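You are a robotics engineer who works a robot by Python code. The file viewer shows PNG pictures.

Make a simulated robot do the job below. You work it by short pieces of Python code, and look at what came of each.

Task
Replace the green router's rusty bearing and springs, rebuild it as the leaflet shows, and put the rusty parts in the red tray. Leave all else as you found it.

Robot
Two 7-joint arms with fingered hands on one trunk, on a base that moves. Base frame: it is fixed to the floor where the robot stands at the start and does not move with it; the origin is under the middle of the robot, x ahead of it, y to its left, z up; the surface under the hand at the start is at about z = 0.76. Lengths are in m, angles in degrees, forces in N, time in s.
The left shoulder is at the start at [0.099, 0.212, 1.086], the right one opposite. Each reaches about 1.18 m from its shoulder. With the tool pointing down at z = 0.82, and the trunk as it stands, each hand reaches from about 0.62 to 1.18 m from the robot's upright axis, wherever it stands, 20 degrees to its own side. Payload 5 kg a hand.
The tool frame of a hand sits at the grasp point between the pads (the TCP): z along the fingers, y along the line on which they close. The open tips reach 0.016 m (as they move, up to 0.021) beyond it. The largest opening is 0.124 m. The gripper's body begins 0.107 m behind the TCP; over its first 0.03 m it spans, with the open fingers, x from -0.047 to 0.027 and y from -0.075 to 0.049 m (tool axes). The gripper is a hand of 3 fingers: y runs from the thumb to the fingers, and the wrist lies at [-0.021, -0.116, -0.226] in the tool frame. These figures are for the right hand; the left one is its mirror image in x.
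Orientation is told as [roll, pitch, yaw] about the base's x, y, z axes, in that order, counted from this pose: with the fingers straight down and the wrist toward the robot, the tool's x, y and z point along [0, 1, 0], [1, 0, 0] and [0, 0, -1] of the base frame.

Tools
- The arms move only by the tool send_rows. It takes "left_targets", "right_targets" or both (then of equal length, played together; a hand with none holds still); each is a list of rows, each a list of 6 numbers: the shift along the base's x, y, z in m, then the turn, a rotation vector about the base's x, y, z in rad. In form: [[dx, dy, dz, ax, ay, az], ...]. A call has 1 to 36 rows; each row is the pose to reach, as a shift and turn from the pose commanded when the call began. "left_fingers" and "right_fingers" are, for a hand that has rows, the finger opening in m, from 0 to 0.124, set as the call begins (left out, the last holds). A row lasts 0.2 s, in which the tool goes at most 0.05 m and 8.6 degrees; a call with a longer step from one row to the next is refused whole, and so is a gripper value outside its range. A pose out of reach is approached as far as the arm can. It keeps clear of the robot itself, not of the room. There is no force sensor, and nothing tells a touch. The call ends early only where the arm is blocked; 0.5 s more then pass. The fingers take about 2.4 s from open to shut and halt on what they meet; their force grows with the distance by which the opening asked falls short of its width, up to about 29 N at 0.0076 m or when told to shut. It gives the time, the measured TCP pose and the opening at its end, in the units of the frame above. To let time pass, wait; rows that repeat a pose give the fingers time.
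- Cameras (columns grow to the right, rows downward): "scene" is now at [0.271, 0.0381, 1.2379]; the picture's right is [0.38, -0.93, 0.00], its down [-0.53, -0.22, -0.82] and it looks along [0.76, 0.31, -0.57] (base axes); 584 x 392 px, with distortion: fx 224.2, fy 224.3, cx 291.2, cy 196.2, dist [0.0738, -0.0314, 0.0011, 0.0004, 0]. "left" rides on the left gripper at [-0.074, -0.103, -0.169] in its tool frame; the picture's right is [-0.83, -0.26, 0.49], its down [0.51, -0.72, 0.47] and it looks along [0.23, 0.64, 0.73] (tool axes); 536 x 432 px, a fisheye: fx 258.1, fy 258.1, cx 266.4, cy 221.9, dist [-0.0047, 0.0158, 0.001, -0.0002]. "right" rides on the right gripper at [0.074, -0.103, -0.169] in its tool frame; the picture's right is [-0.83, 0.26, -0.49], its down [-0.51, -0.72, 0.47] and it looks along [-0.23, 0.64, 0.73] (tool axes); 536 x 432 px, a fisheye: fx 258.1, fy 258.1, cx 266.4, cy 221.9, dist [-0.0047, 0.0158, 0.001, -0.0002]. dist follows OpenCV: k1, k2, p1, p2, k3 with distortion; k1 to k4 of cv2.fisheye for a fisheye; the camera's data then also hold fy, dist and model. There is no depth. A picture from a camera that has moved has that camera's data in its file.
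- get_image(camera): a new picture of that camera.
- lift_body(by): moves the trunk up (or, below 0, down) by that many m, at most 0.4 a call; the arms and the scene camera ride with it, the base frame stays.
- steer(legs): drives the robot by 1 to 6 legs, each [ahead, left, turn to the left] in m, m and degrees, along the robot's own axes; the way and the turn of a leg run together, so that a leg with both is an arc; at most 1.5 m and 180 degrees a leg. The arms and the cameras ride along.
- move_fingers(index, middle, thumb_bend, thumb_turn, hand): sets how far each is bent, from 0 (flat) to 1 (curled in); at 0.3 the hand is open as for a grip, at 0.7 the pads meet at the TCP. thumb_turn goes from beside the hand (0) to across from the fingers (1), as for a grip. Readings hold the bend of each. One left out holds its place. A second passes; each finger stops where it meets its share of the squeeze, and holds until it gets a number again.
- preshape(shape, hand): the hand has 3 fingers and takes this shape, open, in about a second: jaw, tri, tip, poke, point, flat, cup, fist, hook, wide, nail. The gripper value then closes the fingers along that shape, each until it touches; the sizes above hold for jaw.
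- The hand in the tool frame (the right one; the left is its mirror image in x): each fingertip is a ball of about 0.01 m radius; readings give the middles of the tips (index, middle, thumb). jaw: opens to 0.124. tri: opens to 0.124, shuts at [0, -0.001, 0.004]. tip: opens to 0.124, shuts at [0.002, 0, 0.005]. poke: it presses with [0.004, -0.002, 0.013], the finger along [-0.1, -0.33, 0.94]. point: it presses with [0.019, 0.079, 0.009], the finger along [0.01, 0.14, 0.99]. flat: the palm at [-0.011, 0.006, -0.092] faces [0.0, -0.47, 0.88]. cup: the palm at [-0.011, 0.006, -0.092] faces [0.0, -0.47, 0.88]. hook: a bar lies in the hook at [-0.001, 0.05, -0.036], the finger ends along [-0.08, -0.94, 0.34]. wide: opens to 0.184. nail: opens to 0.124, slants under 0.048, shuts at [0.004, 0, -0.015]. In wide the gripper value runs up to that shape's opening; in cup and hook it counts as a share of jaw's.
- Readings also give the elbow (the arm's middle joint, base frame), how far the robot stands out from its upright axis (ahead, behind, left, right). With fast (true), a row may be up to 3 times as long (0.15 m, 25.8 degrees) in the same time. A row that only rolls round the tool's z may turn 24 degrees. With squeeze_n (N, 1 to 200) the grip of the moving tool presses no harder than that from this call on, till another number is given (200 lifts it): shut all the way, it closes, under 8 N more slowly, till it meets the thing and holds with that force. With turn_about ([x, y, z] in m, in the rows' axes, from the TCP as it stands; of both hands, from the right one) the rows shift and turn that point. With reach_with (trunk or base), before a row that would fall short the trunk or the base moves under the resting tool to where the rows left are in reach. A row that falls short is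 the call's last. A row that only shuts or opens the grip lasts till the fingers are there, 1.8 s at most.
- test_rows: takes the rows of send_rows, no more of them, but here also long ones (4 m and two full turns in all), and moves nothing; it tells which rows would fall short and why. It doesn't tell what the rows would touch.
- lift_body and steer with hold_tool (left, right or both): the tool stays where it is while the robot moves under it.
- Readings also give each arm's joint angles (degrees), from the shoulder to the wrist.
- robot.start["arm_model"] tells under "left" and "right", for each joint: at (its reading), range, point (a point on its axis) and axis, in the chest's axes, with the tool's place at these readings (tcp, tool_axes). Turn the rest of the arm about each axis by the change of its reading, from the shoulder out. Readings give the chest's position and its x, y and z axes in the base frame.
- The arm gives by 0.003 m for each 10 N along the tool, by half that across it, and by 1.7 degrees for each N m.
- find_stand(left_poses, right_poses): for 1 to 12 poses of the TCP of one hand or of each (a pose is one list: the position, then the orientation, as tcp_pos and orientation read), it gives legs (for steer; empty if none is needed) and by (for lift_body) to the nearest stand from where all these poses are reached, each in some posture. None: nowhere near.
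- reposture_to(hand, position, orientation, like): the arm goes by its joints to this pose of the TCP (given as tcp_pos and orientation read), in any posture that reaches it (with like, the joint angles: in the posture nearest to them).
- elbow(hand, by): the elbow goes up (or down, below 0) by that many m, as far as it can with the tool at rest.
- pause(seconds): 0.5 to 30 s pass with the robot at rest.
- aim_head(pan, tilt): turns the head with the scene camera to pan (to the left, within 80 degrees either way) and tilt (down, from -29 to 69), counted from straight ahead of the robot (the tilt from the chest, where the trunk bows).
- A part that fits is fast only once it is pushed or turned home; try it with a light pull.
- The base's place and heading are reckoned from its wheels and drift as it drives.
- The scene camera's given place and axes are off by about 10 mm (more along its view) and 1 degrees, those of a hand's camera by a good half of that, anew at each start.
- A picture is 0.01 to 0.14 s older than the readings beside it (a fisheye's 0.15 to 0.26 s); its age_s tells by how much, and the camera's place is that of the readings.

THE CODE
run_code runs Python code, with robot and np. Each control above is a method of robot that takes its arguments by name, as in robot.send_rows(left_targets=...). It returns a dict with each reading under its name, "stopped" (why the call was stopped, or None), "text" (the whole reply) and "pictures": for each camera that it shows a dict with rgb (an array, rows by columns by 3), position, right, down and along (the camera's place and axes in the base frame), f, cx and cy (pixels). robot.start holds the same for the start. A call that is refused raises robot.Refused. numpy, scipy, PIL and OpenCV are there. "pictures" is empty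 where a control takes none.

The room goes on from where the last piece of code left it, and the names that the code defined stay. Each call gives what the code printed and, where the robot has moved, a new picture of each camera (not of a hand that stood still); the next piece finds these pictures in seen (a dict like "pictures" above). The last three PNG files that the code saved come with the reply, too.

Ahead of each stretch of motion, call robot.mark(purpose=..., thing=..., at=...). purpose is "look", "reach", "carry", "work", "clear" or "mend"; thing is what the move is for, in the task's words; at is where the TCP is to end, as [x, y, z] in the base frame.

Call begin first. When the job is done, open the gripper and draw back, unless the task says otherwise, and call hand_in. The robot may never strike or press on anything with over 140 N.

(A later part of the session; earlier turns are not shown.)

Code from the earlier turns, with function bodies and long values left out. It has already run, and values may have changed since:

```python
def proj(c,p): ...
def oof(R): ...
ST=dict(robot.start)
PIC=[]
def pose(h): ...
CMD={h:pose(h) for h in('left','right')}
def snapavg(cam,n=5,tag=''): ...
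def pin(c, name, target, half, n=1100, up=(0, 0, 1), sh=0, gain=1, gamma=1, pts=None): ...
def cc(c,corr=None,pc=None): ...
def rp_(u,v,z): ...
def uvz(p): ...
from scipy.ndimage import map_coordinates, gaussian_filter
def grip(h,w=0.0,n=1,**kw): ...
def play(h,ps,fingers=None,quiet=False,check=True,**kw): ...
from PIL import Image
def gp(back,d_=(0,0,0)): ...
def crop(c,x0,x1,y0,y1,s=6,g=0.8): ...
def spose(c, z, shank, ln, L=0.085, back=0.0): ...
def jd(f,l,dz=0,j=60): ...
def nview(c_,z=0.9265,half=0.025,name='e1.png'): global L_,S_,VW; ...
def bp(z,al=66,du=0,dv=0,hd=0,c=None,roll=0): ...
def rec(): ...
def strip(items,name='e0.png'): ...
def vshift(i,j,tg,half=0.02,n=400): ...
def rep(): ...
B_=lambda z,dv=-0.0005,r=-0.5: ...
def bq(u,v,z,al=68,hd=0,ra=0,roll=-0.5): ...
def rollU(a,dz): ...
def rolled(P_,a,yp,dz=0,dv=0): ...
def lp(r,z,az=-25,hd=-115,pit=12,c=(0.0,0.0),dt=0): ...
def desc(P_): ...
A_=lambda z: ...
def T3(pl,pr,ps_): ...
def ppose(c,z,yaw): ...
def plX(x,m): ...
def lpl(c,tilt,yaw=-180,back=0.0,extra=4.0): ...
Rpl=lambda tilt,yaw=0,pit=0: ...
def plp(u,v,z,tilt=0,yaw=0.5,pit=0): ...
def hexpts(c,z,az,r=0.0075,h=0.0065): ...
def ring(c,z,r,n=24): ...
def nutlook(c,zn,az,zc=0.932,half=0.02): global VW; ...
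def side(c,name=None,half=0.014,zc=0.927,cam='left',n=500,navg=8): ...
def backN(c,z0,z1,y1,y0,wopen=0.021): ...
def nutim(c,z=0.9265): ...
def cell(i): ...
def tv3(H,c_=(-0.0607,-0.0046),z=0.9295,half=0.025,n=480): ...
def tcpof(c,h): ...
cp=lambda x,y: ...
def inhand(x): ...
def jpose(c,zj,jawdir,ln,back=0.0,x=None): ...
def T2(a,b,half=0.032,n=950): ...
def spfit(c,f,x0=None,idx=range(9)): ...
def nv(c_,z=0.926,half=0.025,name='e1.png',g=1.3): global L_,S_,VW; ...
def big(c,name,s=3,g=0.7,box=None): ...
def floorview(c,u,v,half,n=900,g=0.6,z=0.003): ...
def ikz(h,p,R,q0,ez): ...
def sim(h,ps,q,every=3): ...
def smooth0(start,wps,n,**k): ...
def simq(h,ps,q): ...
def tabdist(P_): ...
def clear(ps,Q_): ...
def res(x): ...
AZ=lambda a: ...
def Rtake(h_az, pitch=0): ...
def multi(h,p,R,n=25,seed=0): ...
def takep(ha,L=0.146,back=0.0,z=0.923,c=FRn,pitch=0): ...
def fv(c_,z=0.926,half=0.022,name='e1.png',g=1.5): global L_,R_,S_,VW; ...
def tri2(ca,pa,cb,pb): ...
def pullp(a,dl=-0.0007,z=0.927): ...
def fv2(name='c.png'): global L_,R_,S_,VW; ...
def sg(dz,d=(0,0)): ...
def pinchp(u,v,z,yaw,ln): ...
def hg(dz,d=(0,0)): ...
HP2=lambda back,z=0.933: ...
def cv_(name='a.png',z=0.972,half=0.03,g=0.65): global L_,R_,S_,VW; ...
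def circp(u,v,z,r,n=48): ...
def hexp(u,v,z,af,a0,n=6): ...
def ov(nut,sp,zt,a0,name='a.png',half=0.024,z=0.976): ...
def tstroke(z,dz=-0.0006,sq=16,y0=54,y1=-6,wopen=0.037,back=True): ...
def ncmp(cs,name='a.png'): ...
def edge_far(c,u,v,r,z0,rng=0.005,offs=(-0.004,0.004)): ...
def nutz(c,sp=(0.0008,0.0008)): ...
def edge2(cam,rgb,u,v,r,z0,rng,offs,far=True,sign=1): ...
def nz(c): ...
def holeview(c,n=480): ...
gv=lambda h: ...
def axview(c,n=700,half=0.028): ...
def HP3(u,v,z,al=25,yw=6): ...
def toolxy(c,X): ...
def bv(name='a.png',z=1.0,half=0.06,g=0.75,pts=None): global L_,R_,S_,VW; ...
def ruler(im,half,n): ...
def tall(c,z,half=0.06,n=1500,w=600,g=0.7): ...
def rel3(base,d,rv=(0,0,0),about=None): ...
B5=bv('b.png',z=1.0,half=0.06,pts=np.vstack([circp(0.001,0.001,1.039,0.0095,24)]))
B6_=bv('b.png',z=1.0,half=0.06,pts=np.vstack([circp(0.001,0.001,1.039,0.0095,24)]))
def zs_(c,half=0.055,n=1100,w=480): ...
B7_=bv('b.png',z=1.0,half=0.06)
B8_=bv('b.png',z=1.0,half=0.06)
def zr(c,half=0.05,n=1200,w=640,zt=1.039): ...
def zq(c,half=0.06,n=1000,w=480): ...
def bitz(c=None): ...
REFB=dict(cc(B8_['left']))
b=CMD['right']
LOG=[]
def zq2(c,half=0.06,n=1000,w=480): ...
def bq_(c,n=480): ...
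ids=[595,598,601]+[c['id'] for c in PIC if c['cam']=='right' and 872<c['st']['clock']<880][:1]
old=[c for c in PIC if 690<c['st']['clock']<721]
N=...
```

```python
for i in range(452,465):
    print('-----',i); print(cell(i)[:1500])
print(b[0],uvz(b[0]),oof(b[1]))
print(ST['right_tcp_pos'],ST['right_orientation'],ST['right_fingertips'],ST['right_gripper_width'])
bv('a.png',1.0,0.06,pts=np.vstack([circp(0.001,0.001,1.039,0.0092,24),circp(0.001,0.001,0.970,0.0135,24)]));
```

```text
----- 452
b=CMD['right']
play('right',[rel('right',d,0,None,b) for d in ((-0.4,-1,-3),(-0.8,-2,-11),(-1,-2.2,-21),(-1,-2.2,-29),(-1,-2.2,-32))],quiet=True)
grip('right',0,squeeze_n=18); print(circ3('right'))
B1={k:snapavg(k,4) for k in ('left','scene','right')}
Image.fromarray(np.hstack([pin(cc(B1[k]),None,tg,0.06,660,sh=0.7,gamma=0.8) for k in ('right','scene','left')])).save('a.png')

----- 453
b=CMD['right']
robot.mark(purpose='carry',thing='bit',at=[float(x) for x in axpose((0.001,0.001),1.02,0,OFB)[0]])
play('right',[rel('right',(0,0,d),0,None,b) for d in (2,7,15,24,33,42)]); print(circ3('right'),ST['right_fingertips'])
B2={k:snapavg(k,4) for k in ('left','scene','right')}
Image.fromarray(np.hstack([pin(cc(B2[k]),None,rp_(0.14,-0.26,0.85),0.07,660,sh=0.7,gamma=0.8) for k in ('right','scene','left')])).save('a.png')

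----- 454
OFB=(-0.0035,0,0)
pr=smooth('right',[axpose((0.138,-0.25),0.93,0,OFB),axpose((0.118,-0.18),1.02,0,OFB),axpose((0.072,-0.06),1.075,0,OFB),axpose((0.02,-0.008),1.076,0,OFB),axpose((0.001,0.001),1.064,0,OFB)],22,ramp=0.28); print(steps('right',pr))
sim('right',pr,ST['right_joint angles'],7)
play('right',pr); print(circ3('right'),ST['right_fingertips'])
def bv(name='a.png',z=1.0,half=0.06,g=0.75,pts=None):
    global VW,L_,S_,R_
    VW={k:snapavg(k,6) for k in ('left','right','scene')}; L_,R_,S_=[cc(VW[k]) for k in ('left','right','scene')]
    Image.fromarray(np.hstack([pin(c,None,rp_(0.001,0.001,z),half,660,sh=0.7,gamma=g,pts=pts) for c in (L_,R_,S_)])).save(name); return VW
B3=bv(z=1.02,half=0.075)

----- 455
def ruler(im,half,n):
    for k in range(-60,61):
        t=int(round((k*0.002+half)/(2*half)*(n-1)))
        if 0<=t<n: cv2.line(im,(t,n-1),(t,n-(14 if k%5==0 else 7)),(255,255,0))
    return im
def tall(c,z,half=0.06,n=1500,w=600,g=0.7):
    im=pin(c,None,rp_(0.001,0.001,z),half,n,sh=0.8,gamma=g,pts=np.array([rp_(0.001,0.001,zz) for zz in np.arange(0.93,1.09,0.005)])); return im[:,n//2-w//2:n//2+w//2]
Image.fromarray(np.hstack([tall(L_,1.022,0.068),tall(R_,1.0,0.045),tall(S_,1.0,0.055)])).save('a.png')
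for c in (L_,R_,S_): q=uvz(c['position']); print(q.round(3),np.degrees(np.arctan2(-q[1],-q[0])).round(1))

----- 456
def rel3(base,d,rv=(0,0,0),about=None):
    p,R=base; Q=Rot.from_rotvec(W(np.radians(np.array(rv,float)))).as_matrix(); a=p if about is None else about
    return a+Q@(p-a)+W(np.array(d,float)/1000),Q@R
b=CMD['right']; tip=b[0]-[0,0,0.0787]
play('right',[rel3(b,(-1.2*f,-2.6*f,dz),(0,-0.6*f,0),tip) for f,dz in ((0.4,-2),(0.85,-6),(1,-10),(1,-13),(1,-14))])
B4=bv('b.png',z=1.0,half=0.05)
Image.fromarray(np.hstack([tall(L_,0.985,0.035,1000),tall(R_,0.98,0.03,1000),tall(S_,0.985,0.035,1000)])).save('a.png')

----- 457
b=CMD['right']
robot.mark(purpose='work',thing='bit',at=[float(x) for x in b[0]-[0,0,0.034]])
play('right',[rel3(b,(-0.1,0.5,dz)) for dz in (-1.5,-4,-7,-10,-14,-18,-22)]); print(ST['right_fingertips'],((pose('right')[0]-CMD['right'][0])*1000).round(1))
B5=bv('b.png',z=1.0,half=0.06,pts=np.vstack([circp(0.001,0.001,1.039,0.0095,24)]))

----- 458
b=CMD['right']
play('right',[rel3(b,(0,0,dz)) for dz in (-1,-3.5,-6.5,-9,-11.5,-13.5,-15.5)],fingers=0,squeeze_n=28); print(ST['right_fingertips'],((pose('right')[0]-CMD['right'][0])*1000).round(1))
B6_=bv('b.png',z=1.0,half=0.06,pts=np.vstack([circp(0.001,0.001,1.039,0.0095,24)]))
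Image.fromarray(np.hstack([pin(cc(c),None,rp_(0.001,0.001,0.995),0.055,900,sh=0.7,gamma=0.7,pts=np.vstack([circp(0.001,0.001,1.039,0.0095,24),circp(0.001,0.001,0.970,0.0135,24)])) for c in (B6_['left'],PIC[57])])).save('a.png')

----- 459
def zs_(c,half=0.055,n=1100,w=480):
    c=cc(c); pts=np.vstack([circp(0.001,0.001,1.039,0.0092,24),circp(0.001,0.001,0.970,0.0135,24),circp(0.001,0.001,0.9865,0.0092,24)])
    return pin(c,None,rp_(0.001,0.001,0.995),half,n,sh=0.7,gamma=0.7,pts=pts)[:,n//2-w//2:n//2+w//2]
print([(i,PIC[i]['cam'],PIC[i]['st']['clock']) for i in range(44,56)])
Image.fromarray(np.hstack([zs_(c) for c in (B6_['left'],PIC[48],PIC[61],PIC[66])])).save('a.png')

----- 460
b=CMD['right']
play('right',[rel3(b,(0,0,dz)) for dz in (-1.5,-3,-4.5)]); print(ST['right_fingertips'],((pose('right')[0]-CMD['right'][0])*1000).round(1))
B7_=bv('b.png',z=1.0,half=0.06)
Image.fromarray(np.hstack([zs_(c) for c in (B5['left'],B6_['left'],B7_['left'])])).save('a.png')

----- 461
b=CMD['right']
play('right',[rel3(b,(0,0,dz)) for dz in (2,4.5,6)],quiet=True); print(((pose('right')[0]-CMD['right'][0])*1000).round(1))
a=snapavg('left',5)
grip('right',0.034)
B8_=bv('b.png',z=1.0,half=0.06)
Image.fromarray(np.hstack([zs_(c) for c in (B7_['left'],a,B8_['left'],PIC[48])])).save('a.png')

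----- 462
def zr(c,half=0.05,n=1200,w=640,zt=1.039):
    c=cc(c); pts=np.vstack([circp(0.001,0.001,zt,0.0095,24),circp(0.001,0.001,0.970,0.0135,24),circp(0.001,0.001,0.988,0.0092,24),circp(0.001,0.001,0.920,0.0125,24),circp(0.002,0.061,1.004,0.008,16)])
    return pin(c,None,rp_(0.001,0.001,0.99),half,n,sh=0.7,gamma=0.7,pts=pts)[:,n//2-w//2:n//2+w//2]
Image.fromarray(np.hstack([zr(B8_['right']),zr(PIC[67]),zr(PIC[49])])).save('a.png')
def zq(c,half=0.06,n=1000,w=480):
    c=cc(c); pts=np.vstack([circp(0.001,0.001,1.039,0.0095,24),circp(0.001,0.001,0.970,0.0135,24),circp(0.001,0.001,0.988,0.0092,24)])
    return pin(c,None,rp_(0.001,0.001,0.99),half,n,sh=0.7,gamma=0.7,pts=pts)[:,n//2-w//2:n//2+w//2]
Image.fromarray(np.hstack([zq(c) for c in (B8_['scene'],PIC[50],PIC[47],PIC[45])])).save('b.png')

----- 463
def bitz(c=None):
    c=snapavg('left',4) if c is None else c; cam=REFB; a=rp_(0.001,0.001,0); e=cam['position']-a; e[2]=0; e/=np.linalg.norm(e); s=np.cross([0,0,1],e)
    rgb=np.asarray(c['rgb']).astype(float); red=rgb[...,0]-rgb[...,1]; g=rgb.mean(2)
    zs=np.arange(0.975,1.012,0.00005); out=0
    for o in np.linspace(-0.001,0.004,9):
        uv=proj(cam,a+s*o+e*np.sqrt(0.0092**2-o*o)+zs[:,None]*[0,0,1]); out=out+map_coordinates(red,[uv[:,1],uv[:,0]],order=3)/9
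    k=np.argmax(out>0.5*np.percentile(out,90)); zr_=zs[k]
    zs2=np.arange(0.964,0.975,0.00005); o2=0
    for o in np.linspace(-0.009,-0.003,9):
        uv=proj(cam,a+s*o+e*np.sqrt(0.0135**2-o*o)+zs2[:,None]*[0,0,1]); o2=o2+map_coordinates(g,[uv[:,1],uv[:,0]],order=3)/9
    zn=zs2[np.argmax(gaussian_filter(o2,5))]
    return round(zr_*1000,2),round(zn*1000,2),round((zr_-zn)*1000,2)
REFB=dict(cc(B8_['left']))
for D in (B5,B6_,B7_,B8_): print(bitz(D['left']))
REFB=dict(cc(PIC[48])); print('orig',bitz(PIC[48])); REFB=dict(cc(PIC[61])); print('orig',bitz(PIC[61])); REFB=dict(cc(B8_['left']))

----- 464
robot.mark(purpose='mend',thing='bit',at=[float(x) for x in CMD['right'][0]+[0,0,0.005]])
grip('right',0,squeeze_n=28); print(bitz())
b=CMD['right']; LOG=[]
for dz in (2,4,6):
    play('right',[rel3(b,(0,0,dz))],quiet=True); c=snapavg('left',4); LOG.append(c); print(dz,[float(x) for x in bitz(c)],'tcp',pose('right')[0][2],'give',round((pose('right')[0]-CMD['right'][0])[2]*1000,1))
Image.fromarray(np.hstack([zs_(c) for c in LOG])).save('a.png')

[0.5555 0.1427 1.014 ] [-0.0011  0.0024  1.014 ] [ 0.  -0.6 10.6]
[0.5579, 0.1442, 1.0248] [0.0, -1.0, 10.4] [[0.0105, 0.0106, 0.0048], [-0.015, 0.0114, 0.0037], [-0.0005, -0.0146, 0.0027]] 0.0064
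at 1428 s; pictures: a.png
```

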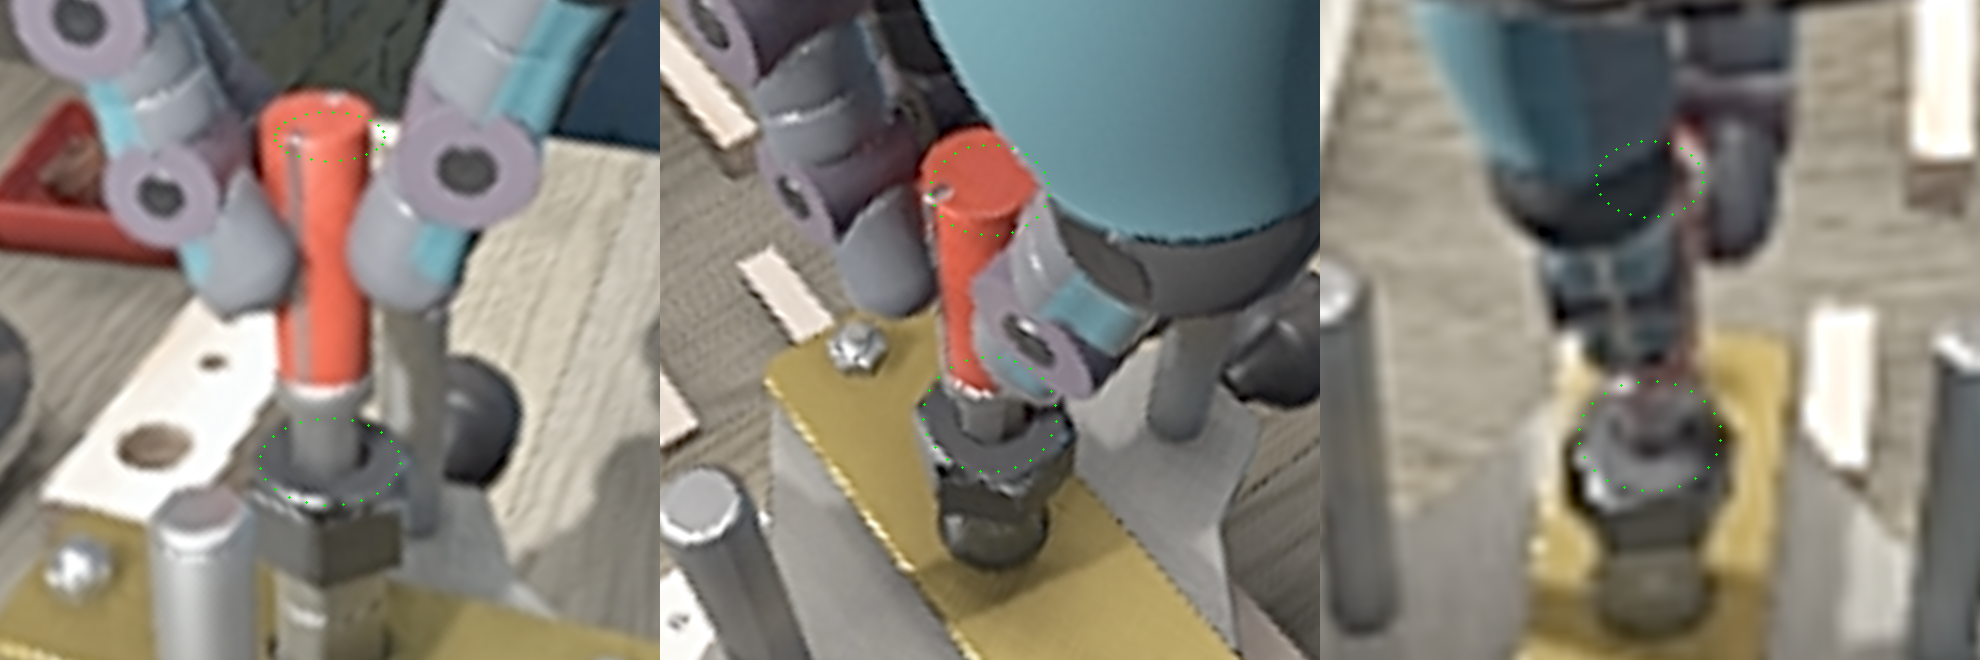

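```python
robot.mark(purpose='mend',thing='bit',at=[float(x) for x in rel3(b,(-2.3,1.2,9))[0]])
play('right',[rel3(b,d) for d in ((-0.8,1.2,5.5),(-1.8,1.2,8),(-2.3,1.2,9))],quiet=True)
c=snapavg('left',4); LOG.append(c); print([float(x) for x in bitz(c)],'tcp',pose('right')[0],'give',((pose('right')[0]-CMD['right'][0])*1000).round(1))
Image.fromarray(np.hstack([zs_(c) for c in LOG[-2:]])).save('a.png')
```

```text
[994.25, 970.7, 23.55] tcp [0.556  0.1433 1.0262] give [ 3.  -0.1  3.2]
at 1429 s; pictures: scene, a.png
```

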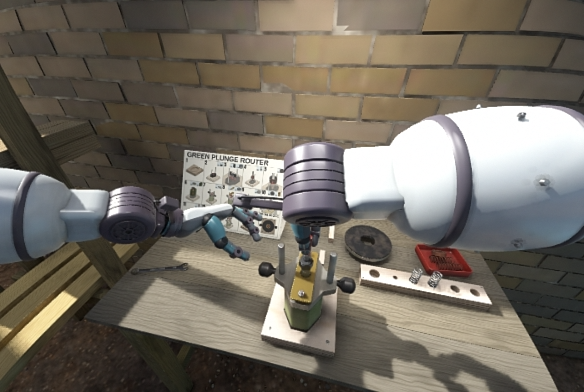

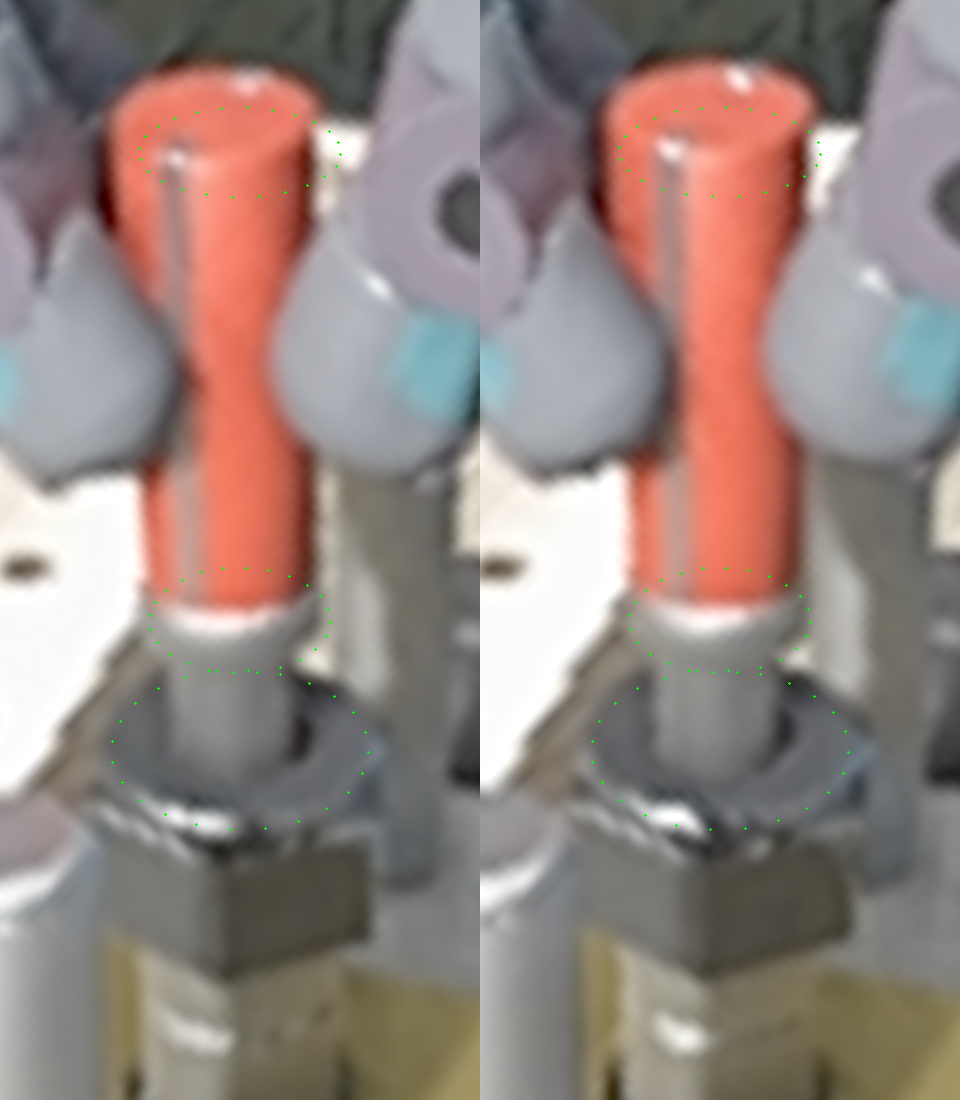

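```python
grip('right',0.034)
c=snapavg('left',4); LOG.append(c); print([float(x) for x in bitz(c)],'tcp',pose('right')[0])
Image.fromarray(np.hstack([zs_(c) for c in LOG[-2:]+[B8_['left'],PIC[48]]])).save('a.png')
bv('b.png',1.0,0.06,pts=np.vstack([circp(0.001,0.001,1.039,0.0092,24),circp(0.001,0.001,0.970,0.0135,24)]));
```

```text
right [0.5557, 0.1434, 1.0248] [0.0, -0.7, 10.6] w 0.0316 q [126.5, 18.5, -95.8, 125.8, 57.6, -88.0, 99.1] elb [0.5352, -0.3284, 1.3007] t 1430.1  
[[0.0093, 0.027, 0.0046], [-0.0154, 0.0275, 0.005], [-0.001, -0.0282, 0.0033]] give [ 2.7 -0.   1.8]
[993.5, 970.25, 23.25] tcp [0.5557 0.1434 1.0248]
at 1430 s; pictures: scene, right, a.png, b.png
```

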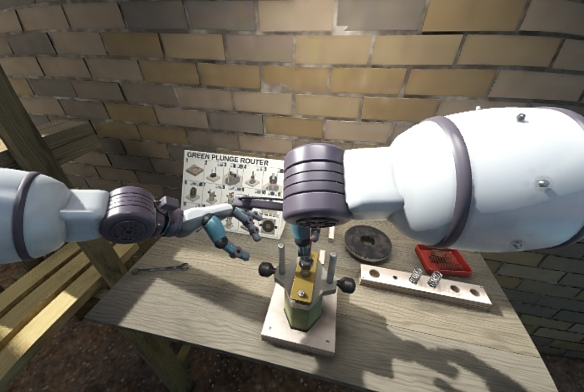

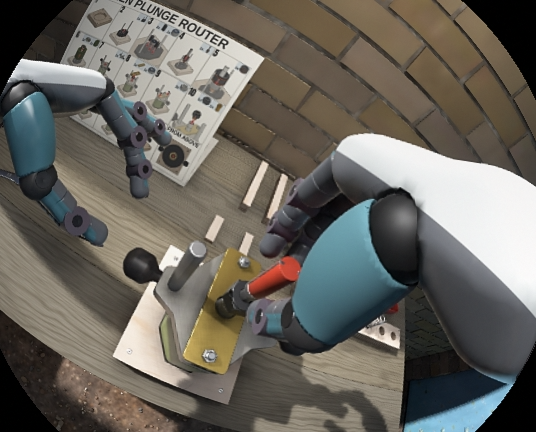

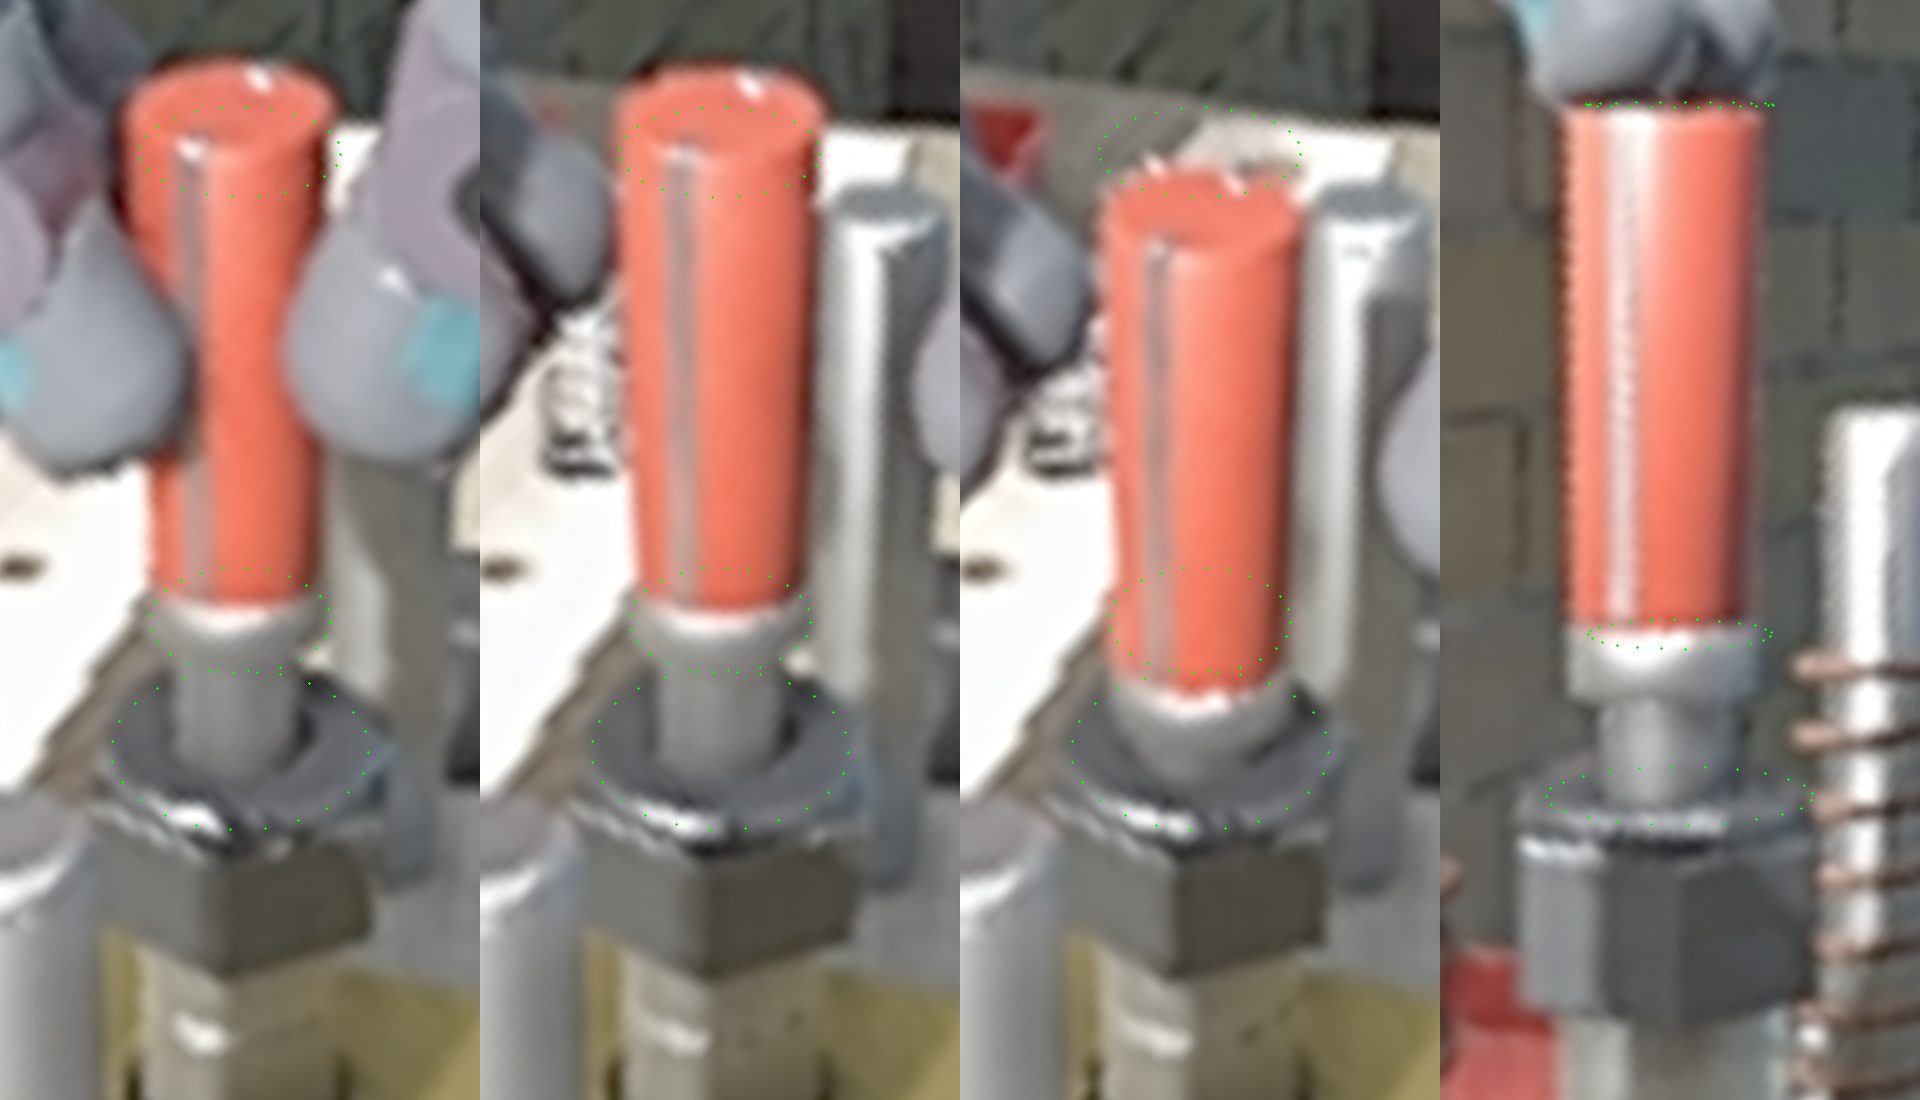

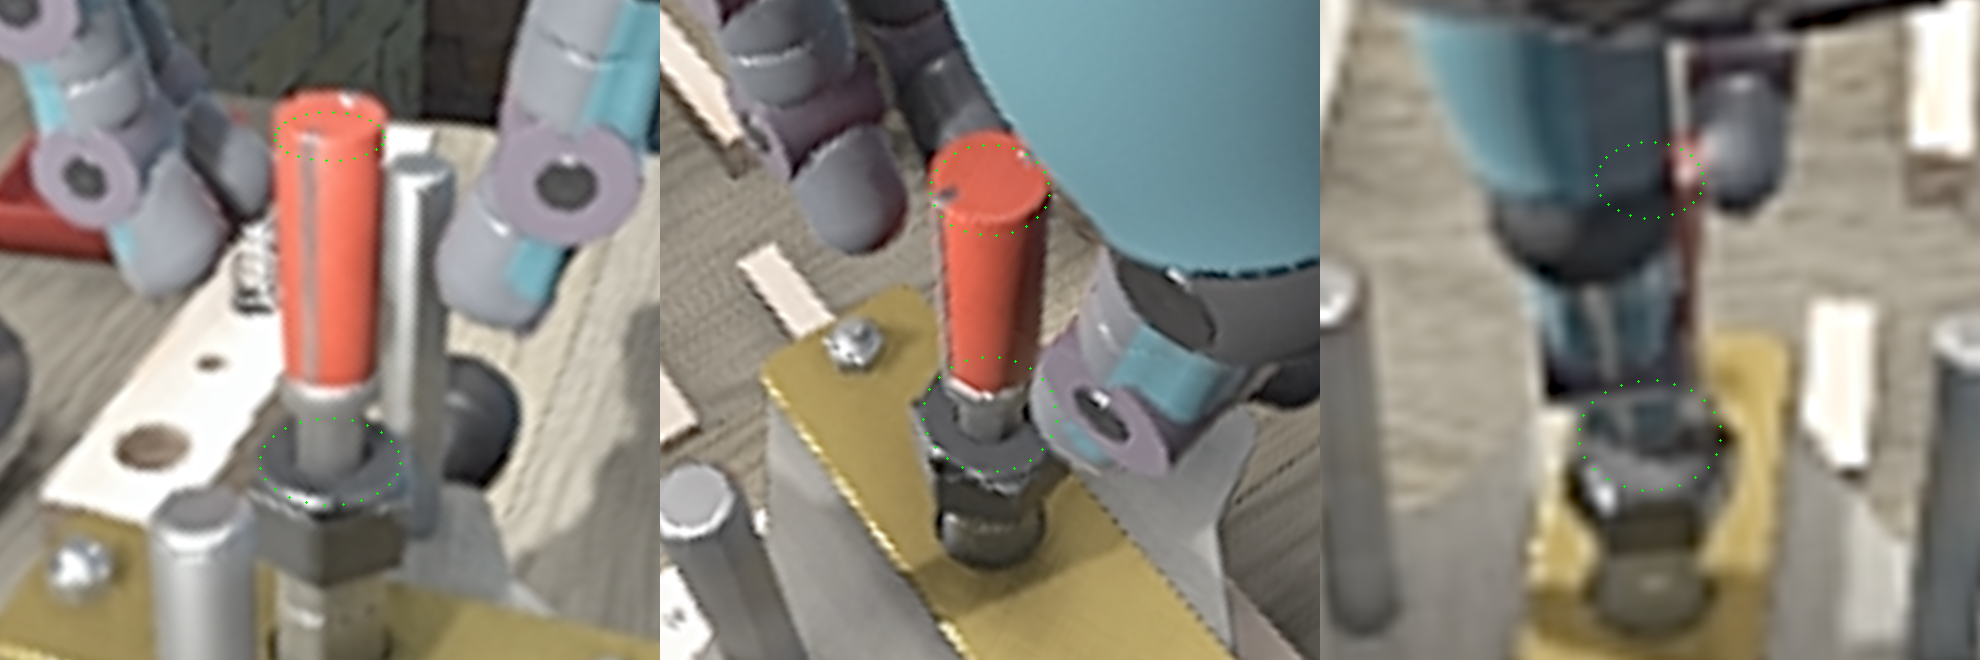

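```python
cz=[1.028,1.0125,1.008,1.014]+[1.014+d/1000 for d in (2,4,6,8,10,12,14,9.5,7.5,6,4.8,3.8,2.8,9,9)]
cs=[B5['left'],B6_['left'],B7_['left'],B8_['left']]+LOG
print(len(cz),len(cs))
for z,c in zip(cz,cs):
    st=c.get('st'); m=bitz(c)
    print(round(z,4),[float(x) for x in m], None if st is None else (st['clock'],st['right_tcp_pos'],round((st['right_tcp_pos'][2]-z)*1000,1),st['right_orientation'],st['right_fingertips']))
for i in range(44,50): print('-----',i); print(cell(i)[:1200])
```

```text
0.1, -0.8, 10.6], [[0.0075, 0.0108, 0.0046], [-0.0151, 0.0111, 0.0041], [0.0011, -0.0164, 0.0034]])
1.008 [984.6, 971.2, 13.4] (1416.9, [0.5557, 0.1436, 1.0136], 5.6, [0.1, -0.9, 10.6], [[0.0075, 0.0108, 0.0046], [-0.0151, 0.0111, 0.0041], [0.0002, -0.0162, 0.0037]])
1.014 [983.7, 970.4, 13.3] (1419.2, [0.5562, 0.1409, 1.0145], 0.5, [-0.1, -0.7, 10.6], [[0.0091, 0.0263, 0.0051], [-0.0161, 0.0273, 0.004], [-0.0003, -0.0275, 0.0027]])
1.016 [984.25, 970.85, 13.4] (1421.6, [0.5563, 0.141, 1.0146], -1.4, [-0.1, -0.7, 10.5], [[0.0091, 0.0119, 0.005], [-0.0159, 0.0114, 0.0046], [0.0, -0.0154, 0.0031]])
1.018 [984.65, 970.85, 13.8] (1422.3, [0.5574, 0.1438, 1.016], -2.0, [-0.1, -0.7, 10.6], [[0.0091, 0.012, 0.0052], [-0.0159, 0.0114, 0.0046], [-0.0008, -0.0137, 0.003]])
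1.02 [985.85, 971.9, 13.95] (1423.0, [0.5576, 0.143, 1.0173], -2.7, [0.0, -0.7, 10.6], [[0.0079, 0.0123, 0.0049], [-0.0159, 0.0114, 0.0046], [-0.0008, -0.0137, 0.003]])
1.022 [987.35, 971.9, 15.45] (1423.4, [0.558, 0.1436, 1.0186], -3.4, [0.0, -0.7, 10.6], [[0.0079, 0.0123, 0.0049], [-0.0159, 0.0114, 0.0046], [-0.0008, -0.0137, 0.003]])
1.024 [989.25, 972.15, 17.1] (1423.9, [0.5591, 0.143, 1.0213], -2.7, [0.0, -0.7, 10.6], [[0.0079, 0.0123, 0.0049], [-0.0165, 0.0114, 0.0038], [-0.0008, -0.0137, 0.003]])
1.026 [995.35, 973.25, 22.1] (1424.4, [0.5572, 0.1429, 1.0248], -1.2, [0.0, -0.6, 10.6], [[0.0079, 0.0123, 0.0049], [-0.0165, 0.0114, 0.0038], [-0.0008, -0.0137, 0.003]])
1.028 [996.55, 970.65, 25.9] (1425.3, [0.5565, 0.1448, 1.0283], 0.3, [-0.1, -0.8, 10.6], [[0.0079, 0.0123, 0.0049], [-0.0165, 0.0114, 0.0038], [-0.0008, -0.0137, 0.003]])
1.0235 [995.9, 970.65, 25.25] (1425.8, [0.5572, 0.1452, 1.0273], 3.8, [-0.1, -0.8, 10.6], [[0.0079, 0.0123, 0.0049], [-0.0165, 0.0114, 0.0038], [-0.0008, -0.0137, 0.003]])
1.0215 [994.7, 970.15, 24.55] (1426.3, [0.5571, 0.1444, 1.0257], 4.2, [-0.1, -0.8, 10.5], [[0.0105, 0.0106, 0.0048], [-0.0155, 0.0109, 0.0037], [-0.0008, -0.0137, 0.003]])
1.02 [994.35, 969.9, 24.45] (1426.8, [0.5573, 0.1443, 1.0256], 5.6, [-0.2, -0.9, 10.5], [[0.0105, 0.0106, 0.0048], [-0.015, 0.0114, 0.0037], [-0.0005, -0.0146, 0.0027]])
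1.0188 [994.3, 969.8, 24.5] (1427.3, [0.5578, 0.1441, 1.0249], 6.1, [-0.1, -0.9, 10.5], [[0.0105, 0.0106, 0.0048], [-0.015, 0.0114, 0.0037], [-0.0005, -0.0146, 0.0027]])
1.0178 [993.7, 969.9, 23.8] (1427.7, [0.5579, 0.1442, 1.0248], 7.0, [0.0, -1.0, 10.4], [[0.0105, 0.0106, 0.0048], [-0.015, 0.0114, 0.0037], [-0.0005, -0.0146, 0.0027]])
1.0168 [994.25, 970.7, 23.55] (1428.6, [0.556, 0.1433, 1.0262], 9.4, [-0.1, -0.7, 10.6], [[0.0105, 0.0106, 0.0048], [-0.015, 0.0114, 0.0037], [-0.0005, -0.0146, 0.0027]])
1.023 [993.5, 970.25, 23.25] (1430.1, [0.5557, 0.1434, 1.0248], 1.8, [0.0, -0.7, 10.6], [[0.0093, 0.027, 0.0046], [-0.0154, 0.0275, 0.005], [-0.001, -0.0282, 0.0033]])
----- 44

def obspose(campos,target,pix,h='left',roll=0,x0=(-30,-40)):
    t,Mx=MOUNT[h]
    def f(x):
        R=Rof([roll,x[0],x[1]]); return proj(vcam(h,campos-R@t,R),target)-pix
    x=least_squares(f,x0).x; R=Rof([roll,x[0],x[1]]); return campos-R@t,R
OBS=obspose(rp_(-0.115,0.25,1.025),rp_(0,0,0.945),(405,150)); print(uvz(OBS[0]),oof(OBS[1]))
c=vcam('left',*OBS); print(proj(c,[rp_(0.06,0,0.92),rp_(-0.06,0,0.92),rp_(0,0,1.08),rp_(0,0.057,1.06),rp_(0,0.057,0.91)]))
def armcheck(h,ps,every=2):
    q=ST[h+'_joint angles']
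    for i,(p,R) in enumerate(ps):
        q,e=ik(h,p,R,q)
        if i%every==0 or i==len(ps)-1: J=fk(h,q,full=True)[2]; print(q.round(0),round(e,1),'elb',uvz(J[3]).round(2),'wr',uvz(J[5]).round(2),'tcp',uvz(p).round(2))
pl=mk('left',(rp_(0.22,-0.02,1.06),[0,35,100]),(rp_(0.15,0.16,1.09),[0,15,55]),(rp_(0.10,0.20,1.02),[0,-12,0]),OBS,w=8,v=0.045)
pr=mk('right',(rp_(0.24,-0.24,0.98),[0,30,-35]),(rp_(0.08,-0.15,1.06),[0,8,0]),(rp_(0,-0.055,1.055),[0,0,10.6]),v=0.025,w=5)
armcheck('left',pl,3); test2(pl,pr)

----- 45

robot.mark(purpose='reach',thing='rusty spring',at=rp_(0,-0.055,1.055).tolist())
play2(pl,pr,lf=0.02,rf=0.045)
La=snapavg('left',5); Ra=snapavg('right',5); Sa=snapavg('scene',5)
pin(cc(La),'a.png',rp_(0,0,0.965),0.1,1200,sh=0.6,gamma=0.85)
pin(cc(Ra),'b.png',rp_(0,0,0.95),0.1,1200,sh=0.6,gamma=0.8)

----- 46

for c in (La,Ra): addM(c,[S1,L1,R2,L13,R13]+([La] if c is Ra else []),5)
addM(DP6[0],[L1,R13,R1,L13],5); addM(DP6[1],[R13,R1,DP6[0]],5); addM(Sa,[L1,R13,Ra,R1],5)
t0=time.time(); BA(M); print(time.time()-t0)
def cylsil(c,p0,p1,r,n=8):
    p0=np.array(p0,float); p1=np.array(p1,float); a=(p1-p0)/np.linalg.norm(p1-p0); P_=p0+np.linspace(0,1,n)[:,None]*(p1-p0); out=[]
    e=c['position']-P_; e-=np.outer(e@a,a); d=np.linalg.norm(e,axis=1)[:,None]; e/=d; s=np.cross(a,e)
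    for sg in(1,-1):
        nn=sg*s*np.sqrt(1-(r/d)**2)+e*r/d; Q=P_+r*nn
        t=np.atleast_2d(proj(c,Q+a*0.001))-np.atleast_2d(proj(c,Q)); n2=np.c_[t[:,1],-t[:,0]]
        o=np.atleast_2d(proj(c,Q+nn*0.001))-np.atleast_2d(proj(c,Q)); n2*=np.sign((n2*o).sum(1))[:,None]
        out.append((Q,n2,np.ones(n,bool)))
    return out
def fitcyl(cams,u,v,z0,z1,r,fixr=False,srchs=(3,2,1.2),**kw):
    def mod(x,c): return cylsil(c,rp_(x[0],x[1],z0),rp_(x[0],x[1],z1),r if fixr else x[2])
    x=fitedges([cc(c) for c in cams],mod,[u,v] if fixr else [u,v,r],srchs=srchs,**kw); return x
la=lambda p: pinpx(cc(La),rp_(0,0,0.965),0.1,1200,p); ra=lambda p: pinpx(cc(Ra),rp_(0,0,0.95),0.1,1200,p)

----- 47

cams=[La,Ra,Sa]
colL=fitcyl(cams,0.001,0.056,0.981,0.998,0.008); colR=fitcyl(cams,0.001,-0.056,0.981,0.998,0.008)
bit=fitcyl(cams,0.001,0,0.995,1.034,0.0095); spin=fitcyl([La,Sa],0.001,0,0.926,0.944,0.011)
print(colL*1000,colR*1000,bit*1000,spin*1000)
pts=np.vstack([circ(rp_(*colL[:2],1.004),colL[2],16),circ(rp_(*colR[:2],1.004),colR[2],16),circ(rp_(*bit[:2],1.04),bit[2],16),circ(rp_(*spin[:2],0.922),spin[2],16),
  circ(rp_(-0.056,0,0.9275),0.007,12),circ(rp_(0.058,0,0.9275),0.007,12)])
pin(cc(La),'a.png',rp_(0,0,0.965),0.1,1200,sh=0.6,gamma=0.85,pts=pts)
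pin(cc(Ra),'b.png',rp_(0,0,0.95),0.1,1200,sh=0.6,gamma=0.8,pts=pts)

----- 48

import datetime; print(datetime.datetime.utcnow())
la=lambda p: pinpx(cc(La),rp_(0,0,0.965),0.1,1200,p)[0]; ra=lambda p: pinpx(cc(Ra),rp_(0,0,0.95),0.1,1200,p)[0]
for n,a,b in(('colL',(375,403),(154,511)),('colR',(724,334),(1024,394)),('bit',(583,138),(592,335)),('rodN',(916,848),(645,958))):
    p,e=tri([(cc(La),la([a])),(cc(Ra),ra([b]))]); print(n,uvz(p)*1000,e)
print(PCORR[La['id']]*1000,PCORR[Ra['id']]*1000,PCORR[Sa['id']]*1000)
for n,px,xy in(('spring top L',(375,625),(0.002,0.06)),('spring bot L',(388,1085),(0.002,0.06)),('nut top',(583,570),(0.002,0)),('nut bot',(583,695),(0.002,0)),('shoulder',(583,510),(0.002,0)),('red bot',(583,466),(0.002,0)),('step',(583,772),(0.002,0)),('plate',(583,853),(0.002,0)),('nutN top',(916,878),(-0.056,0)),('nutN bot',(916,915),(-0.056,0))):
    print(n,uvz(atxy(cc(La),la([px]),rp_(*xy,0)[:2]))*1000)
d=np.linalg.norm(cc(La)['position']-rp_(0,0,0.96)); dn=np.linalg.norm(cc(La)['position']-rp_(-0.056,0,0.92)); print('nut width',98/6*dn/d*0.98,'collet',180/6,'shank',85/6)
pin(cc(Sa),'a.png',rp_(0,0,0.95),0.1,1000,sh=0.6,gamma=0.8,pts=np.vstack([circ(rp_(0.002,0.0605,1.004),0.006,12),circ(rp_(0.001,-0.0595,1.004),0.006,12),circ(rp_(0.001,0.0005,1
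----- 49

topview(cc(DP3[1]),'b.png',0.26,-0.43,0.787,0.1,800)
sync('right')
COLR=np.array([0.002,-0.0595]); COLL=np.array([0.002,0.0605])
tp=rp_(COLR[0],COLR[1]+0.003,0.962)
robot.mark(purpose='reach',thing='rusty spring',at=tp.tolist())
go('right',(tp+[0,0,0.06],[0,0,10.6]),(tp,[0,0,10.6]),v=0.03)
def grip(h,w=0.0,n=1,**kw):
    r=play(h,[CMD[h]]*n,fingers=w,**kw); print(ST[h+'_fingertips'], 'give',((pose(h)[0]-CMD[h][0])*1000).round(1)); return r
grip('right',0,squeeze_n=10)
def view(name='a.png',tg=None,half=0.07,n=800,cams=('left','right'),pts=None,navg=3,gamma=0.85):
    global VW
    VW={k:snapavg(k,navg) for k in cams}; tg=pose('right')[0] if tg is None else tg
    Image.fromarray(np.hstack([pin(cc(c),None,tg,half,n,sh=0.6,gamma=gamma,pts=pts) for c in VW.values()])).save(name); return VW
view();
at 1430 s; pictures: none, as the robot has not moved
```

```python
def bitlean(c):
    cam=REFB; a=rp_(0.001,0.001,0); e=cam['position']-a; e[2]=0; e/=np.linalg.norm(e); s=np.cross([0,0,1],e)
    rgb=np.asarray(c['rgb']).astype(float); red=rgb[...,0]-rgb[...,1]; o=np.arange(-0.016,0.016,0.0001); out=[]
    for z0 in (0.998,1.034):
        pr_=0
        for z in np.linspace(z0-0.002,z0+0.002,5):
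            uv=proj(cam,a+o[:,None]*s+[0,0,z]); pr_=pr_+map_coordinates(red,[uv[:,1],uv[:,0]],order=3)/5
        k=np.where(pr_>0.55*np.percentile(pr_,80))[0]; out.append(round(float((o[k[0]]+o[k[-1]])/2*1000),1))
    return out
print([bitlean(c) for c in LOG[-4:]],bitlean(B8_['left']),bitlean(B6_['left']),bitz(B6_['left']),B6_['left']['st']['right_tcp_pos'])
b2=CMD['right']
robot.mark(purpose='work',thing='bit',at=[float(x) for x in b2[0]-[0,0,0.008]])
grip('right',0,squeeze_n=22); c=snapavg('left',4); LOG.append(c); print([float(x) for x in bitz(c)],bitlean(c))
```

```text
[[-2.7, -4.1], [-2.2, -3.4], [-0.8, -1.3], [-0.7, -0.4]] [-0.6, 0.3] [-0.6, 0.1] (np.float64(987.25), np.float64(971.1), np.float64(16.15)) [0.5571, 0.1437, 1.0162]
right [0.5558, 0.1438, 1.0246] [0.0, -0.7, 10.5] w 0.0065 q [126.4, 18.4, -95.8, 125.8, 57.6, -88.0, 99.2] elb [0.5334, -0.3298, 1.3036] t 1432.6  
[[0.0092, 0.0151, 0.0046], [-0.0147, 0.0131, 0.0049], [0.0007, -0.0129, 0.0041]] give [2.8 0.4 1.6]
[993.65, 969.95, 23.7] [-1.5, -2.2]
at 1433 s; pictures: scene, right
```

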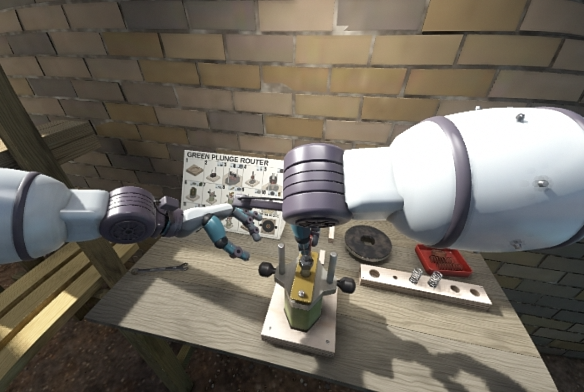

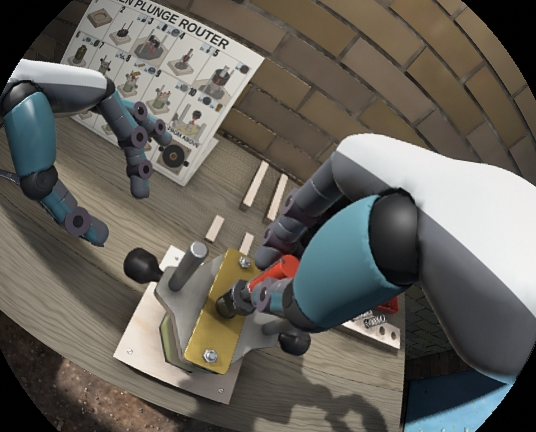

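```python
def bstep(d):
    play('right',[rel3(b2,d)],quiet=True); c=snapavg('left',4); LOG.append(c); m=bitz(c)
    print(d,[float(x) for x in m],bitlean(c),'tcp',pose('right')[0],'give',((pose('right')[0]-CMD['right'][0])*1000).round(1)); return m
m=bstep((-2.7,0,-2))
if m[2]>20: m=bstep((-3.0,0,-4.5))
Image.fromarray(np.hstack([zs_(c) for c in LOG[-3:]])).save('a.png')
```

```text
(-2.7, 0, -2) [993.45, 970.25, 23.2] [-0.4, -0.5] tcp [0.5518 0.1426 1.0242] give [ 1.5 -0.3  3.2]
(-3.0, 0, -4.5) [992.35, 970.2, 22.15] [0.3, 0.9] tcp [0.5508 0.1441 1.0236] give [0.8 1.2 5.1]
at 1434 s; pictures: scene, right, a.png
```

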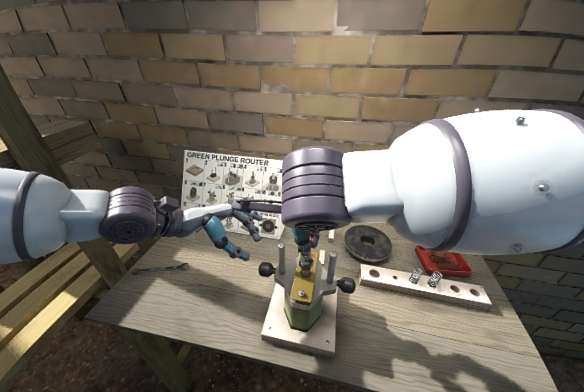

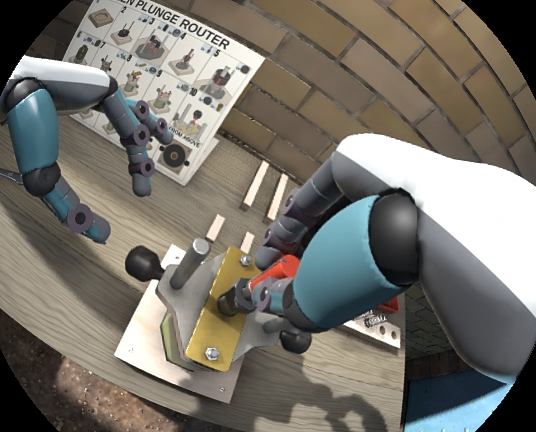

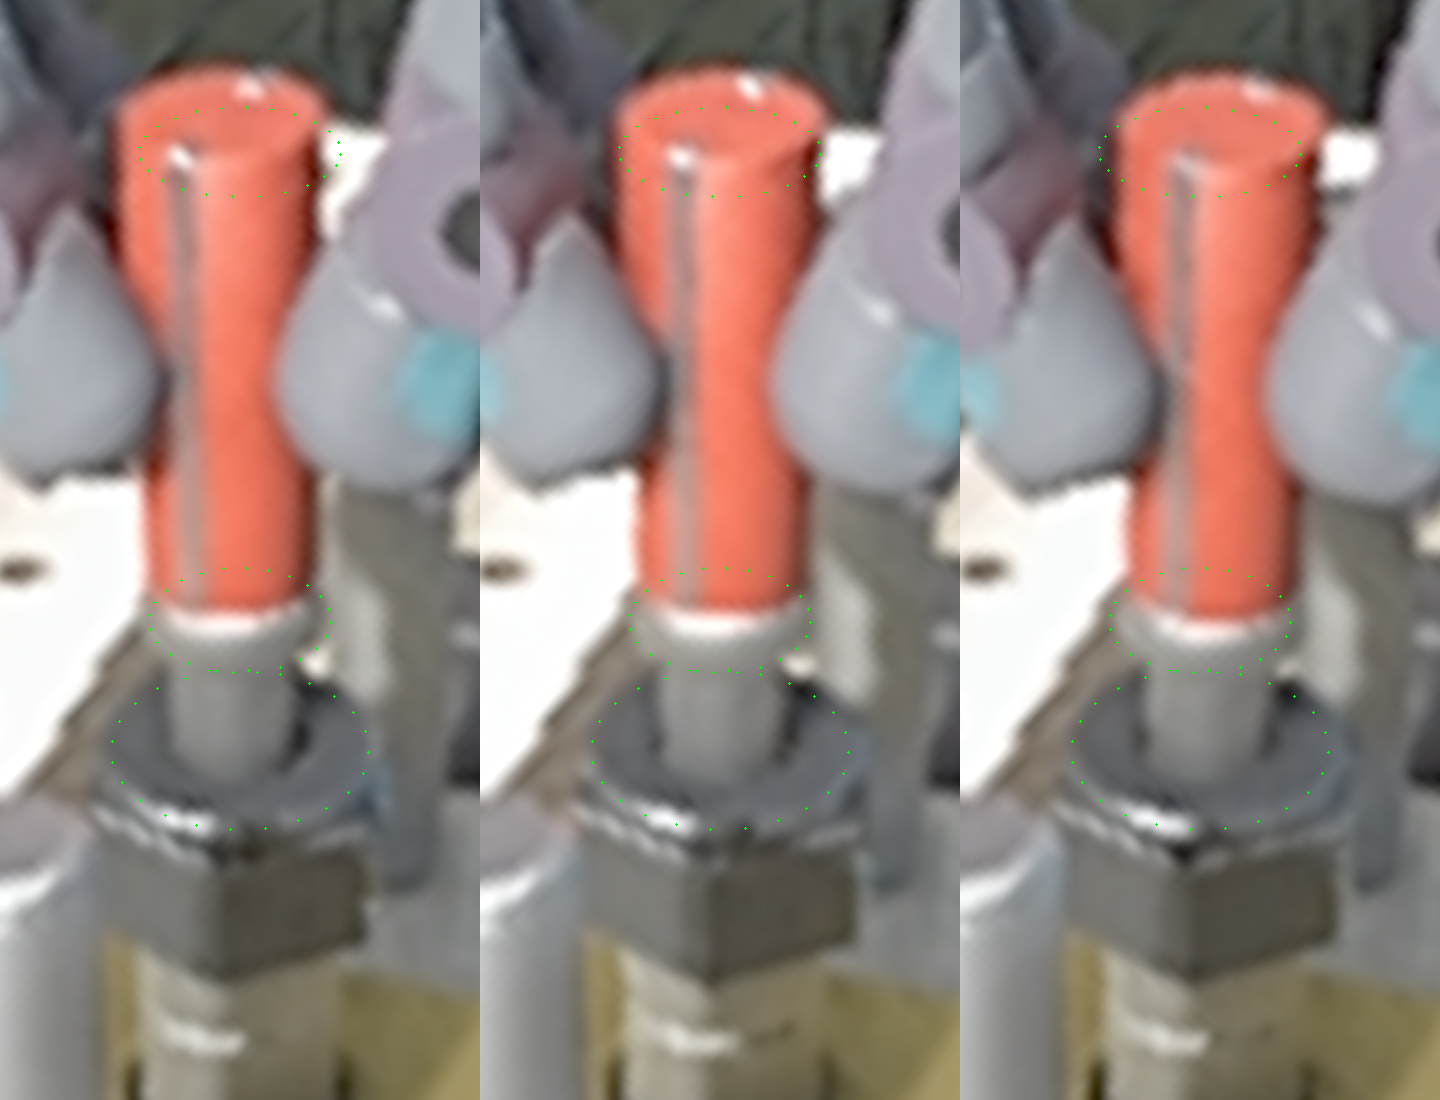

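```python
m=bstep((-2.4,0,-6.5))
if m[2]>19.8: m=bstep((-2.4,0,-8))
Image.fromarray(np.hstack([zs_(c) for c in LOG[-3:]])).save('a.png')
```

```text
(-2.4, 0, -6.5) [991.35, 970.25, 21.1] [0.1, 0.4] tcp [0.5523 0.1454 1.0213] give [1.7 2.4 4.8]
(-2.4, 0, -8) [989.2, 970.25, 18.95] [0.2, 0.3] tcp [0.5524 0.1431 1.0187] give [1.8 0.1 3.7]
at 1435 s; pictures: scene, right, a.png
```

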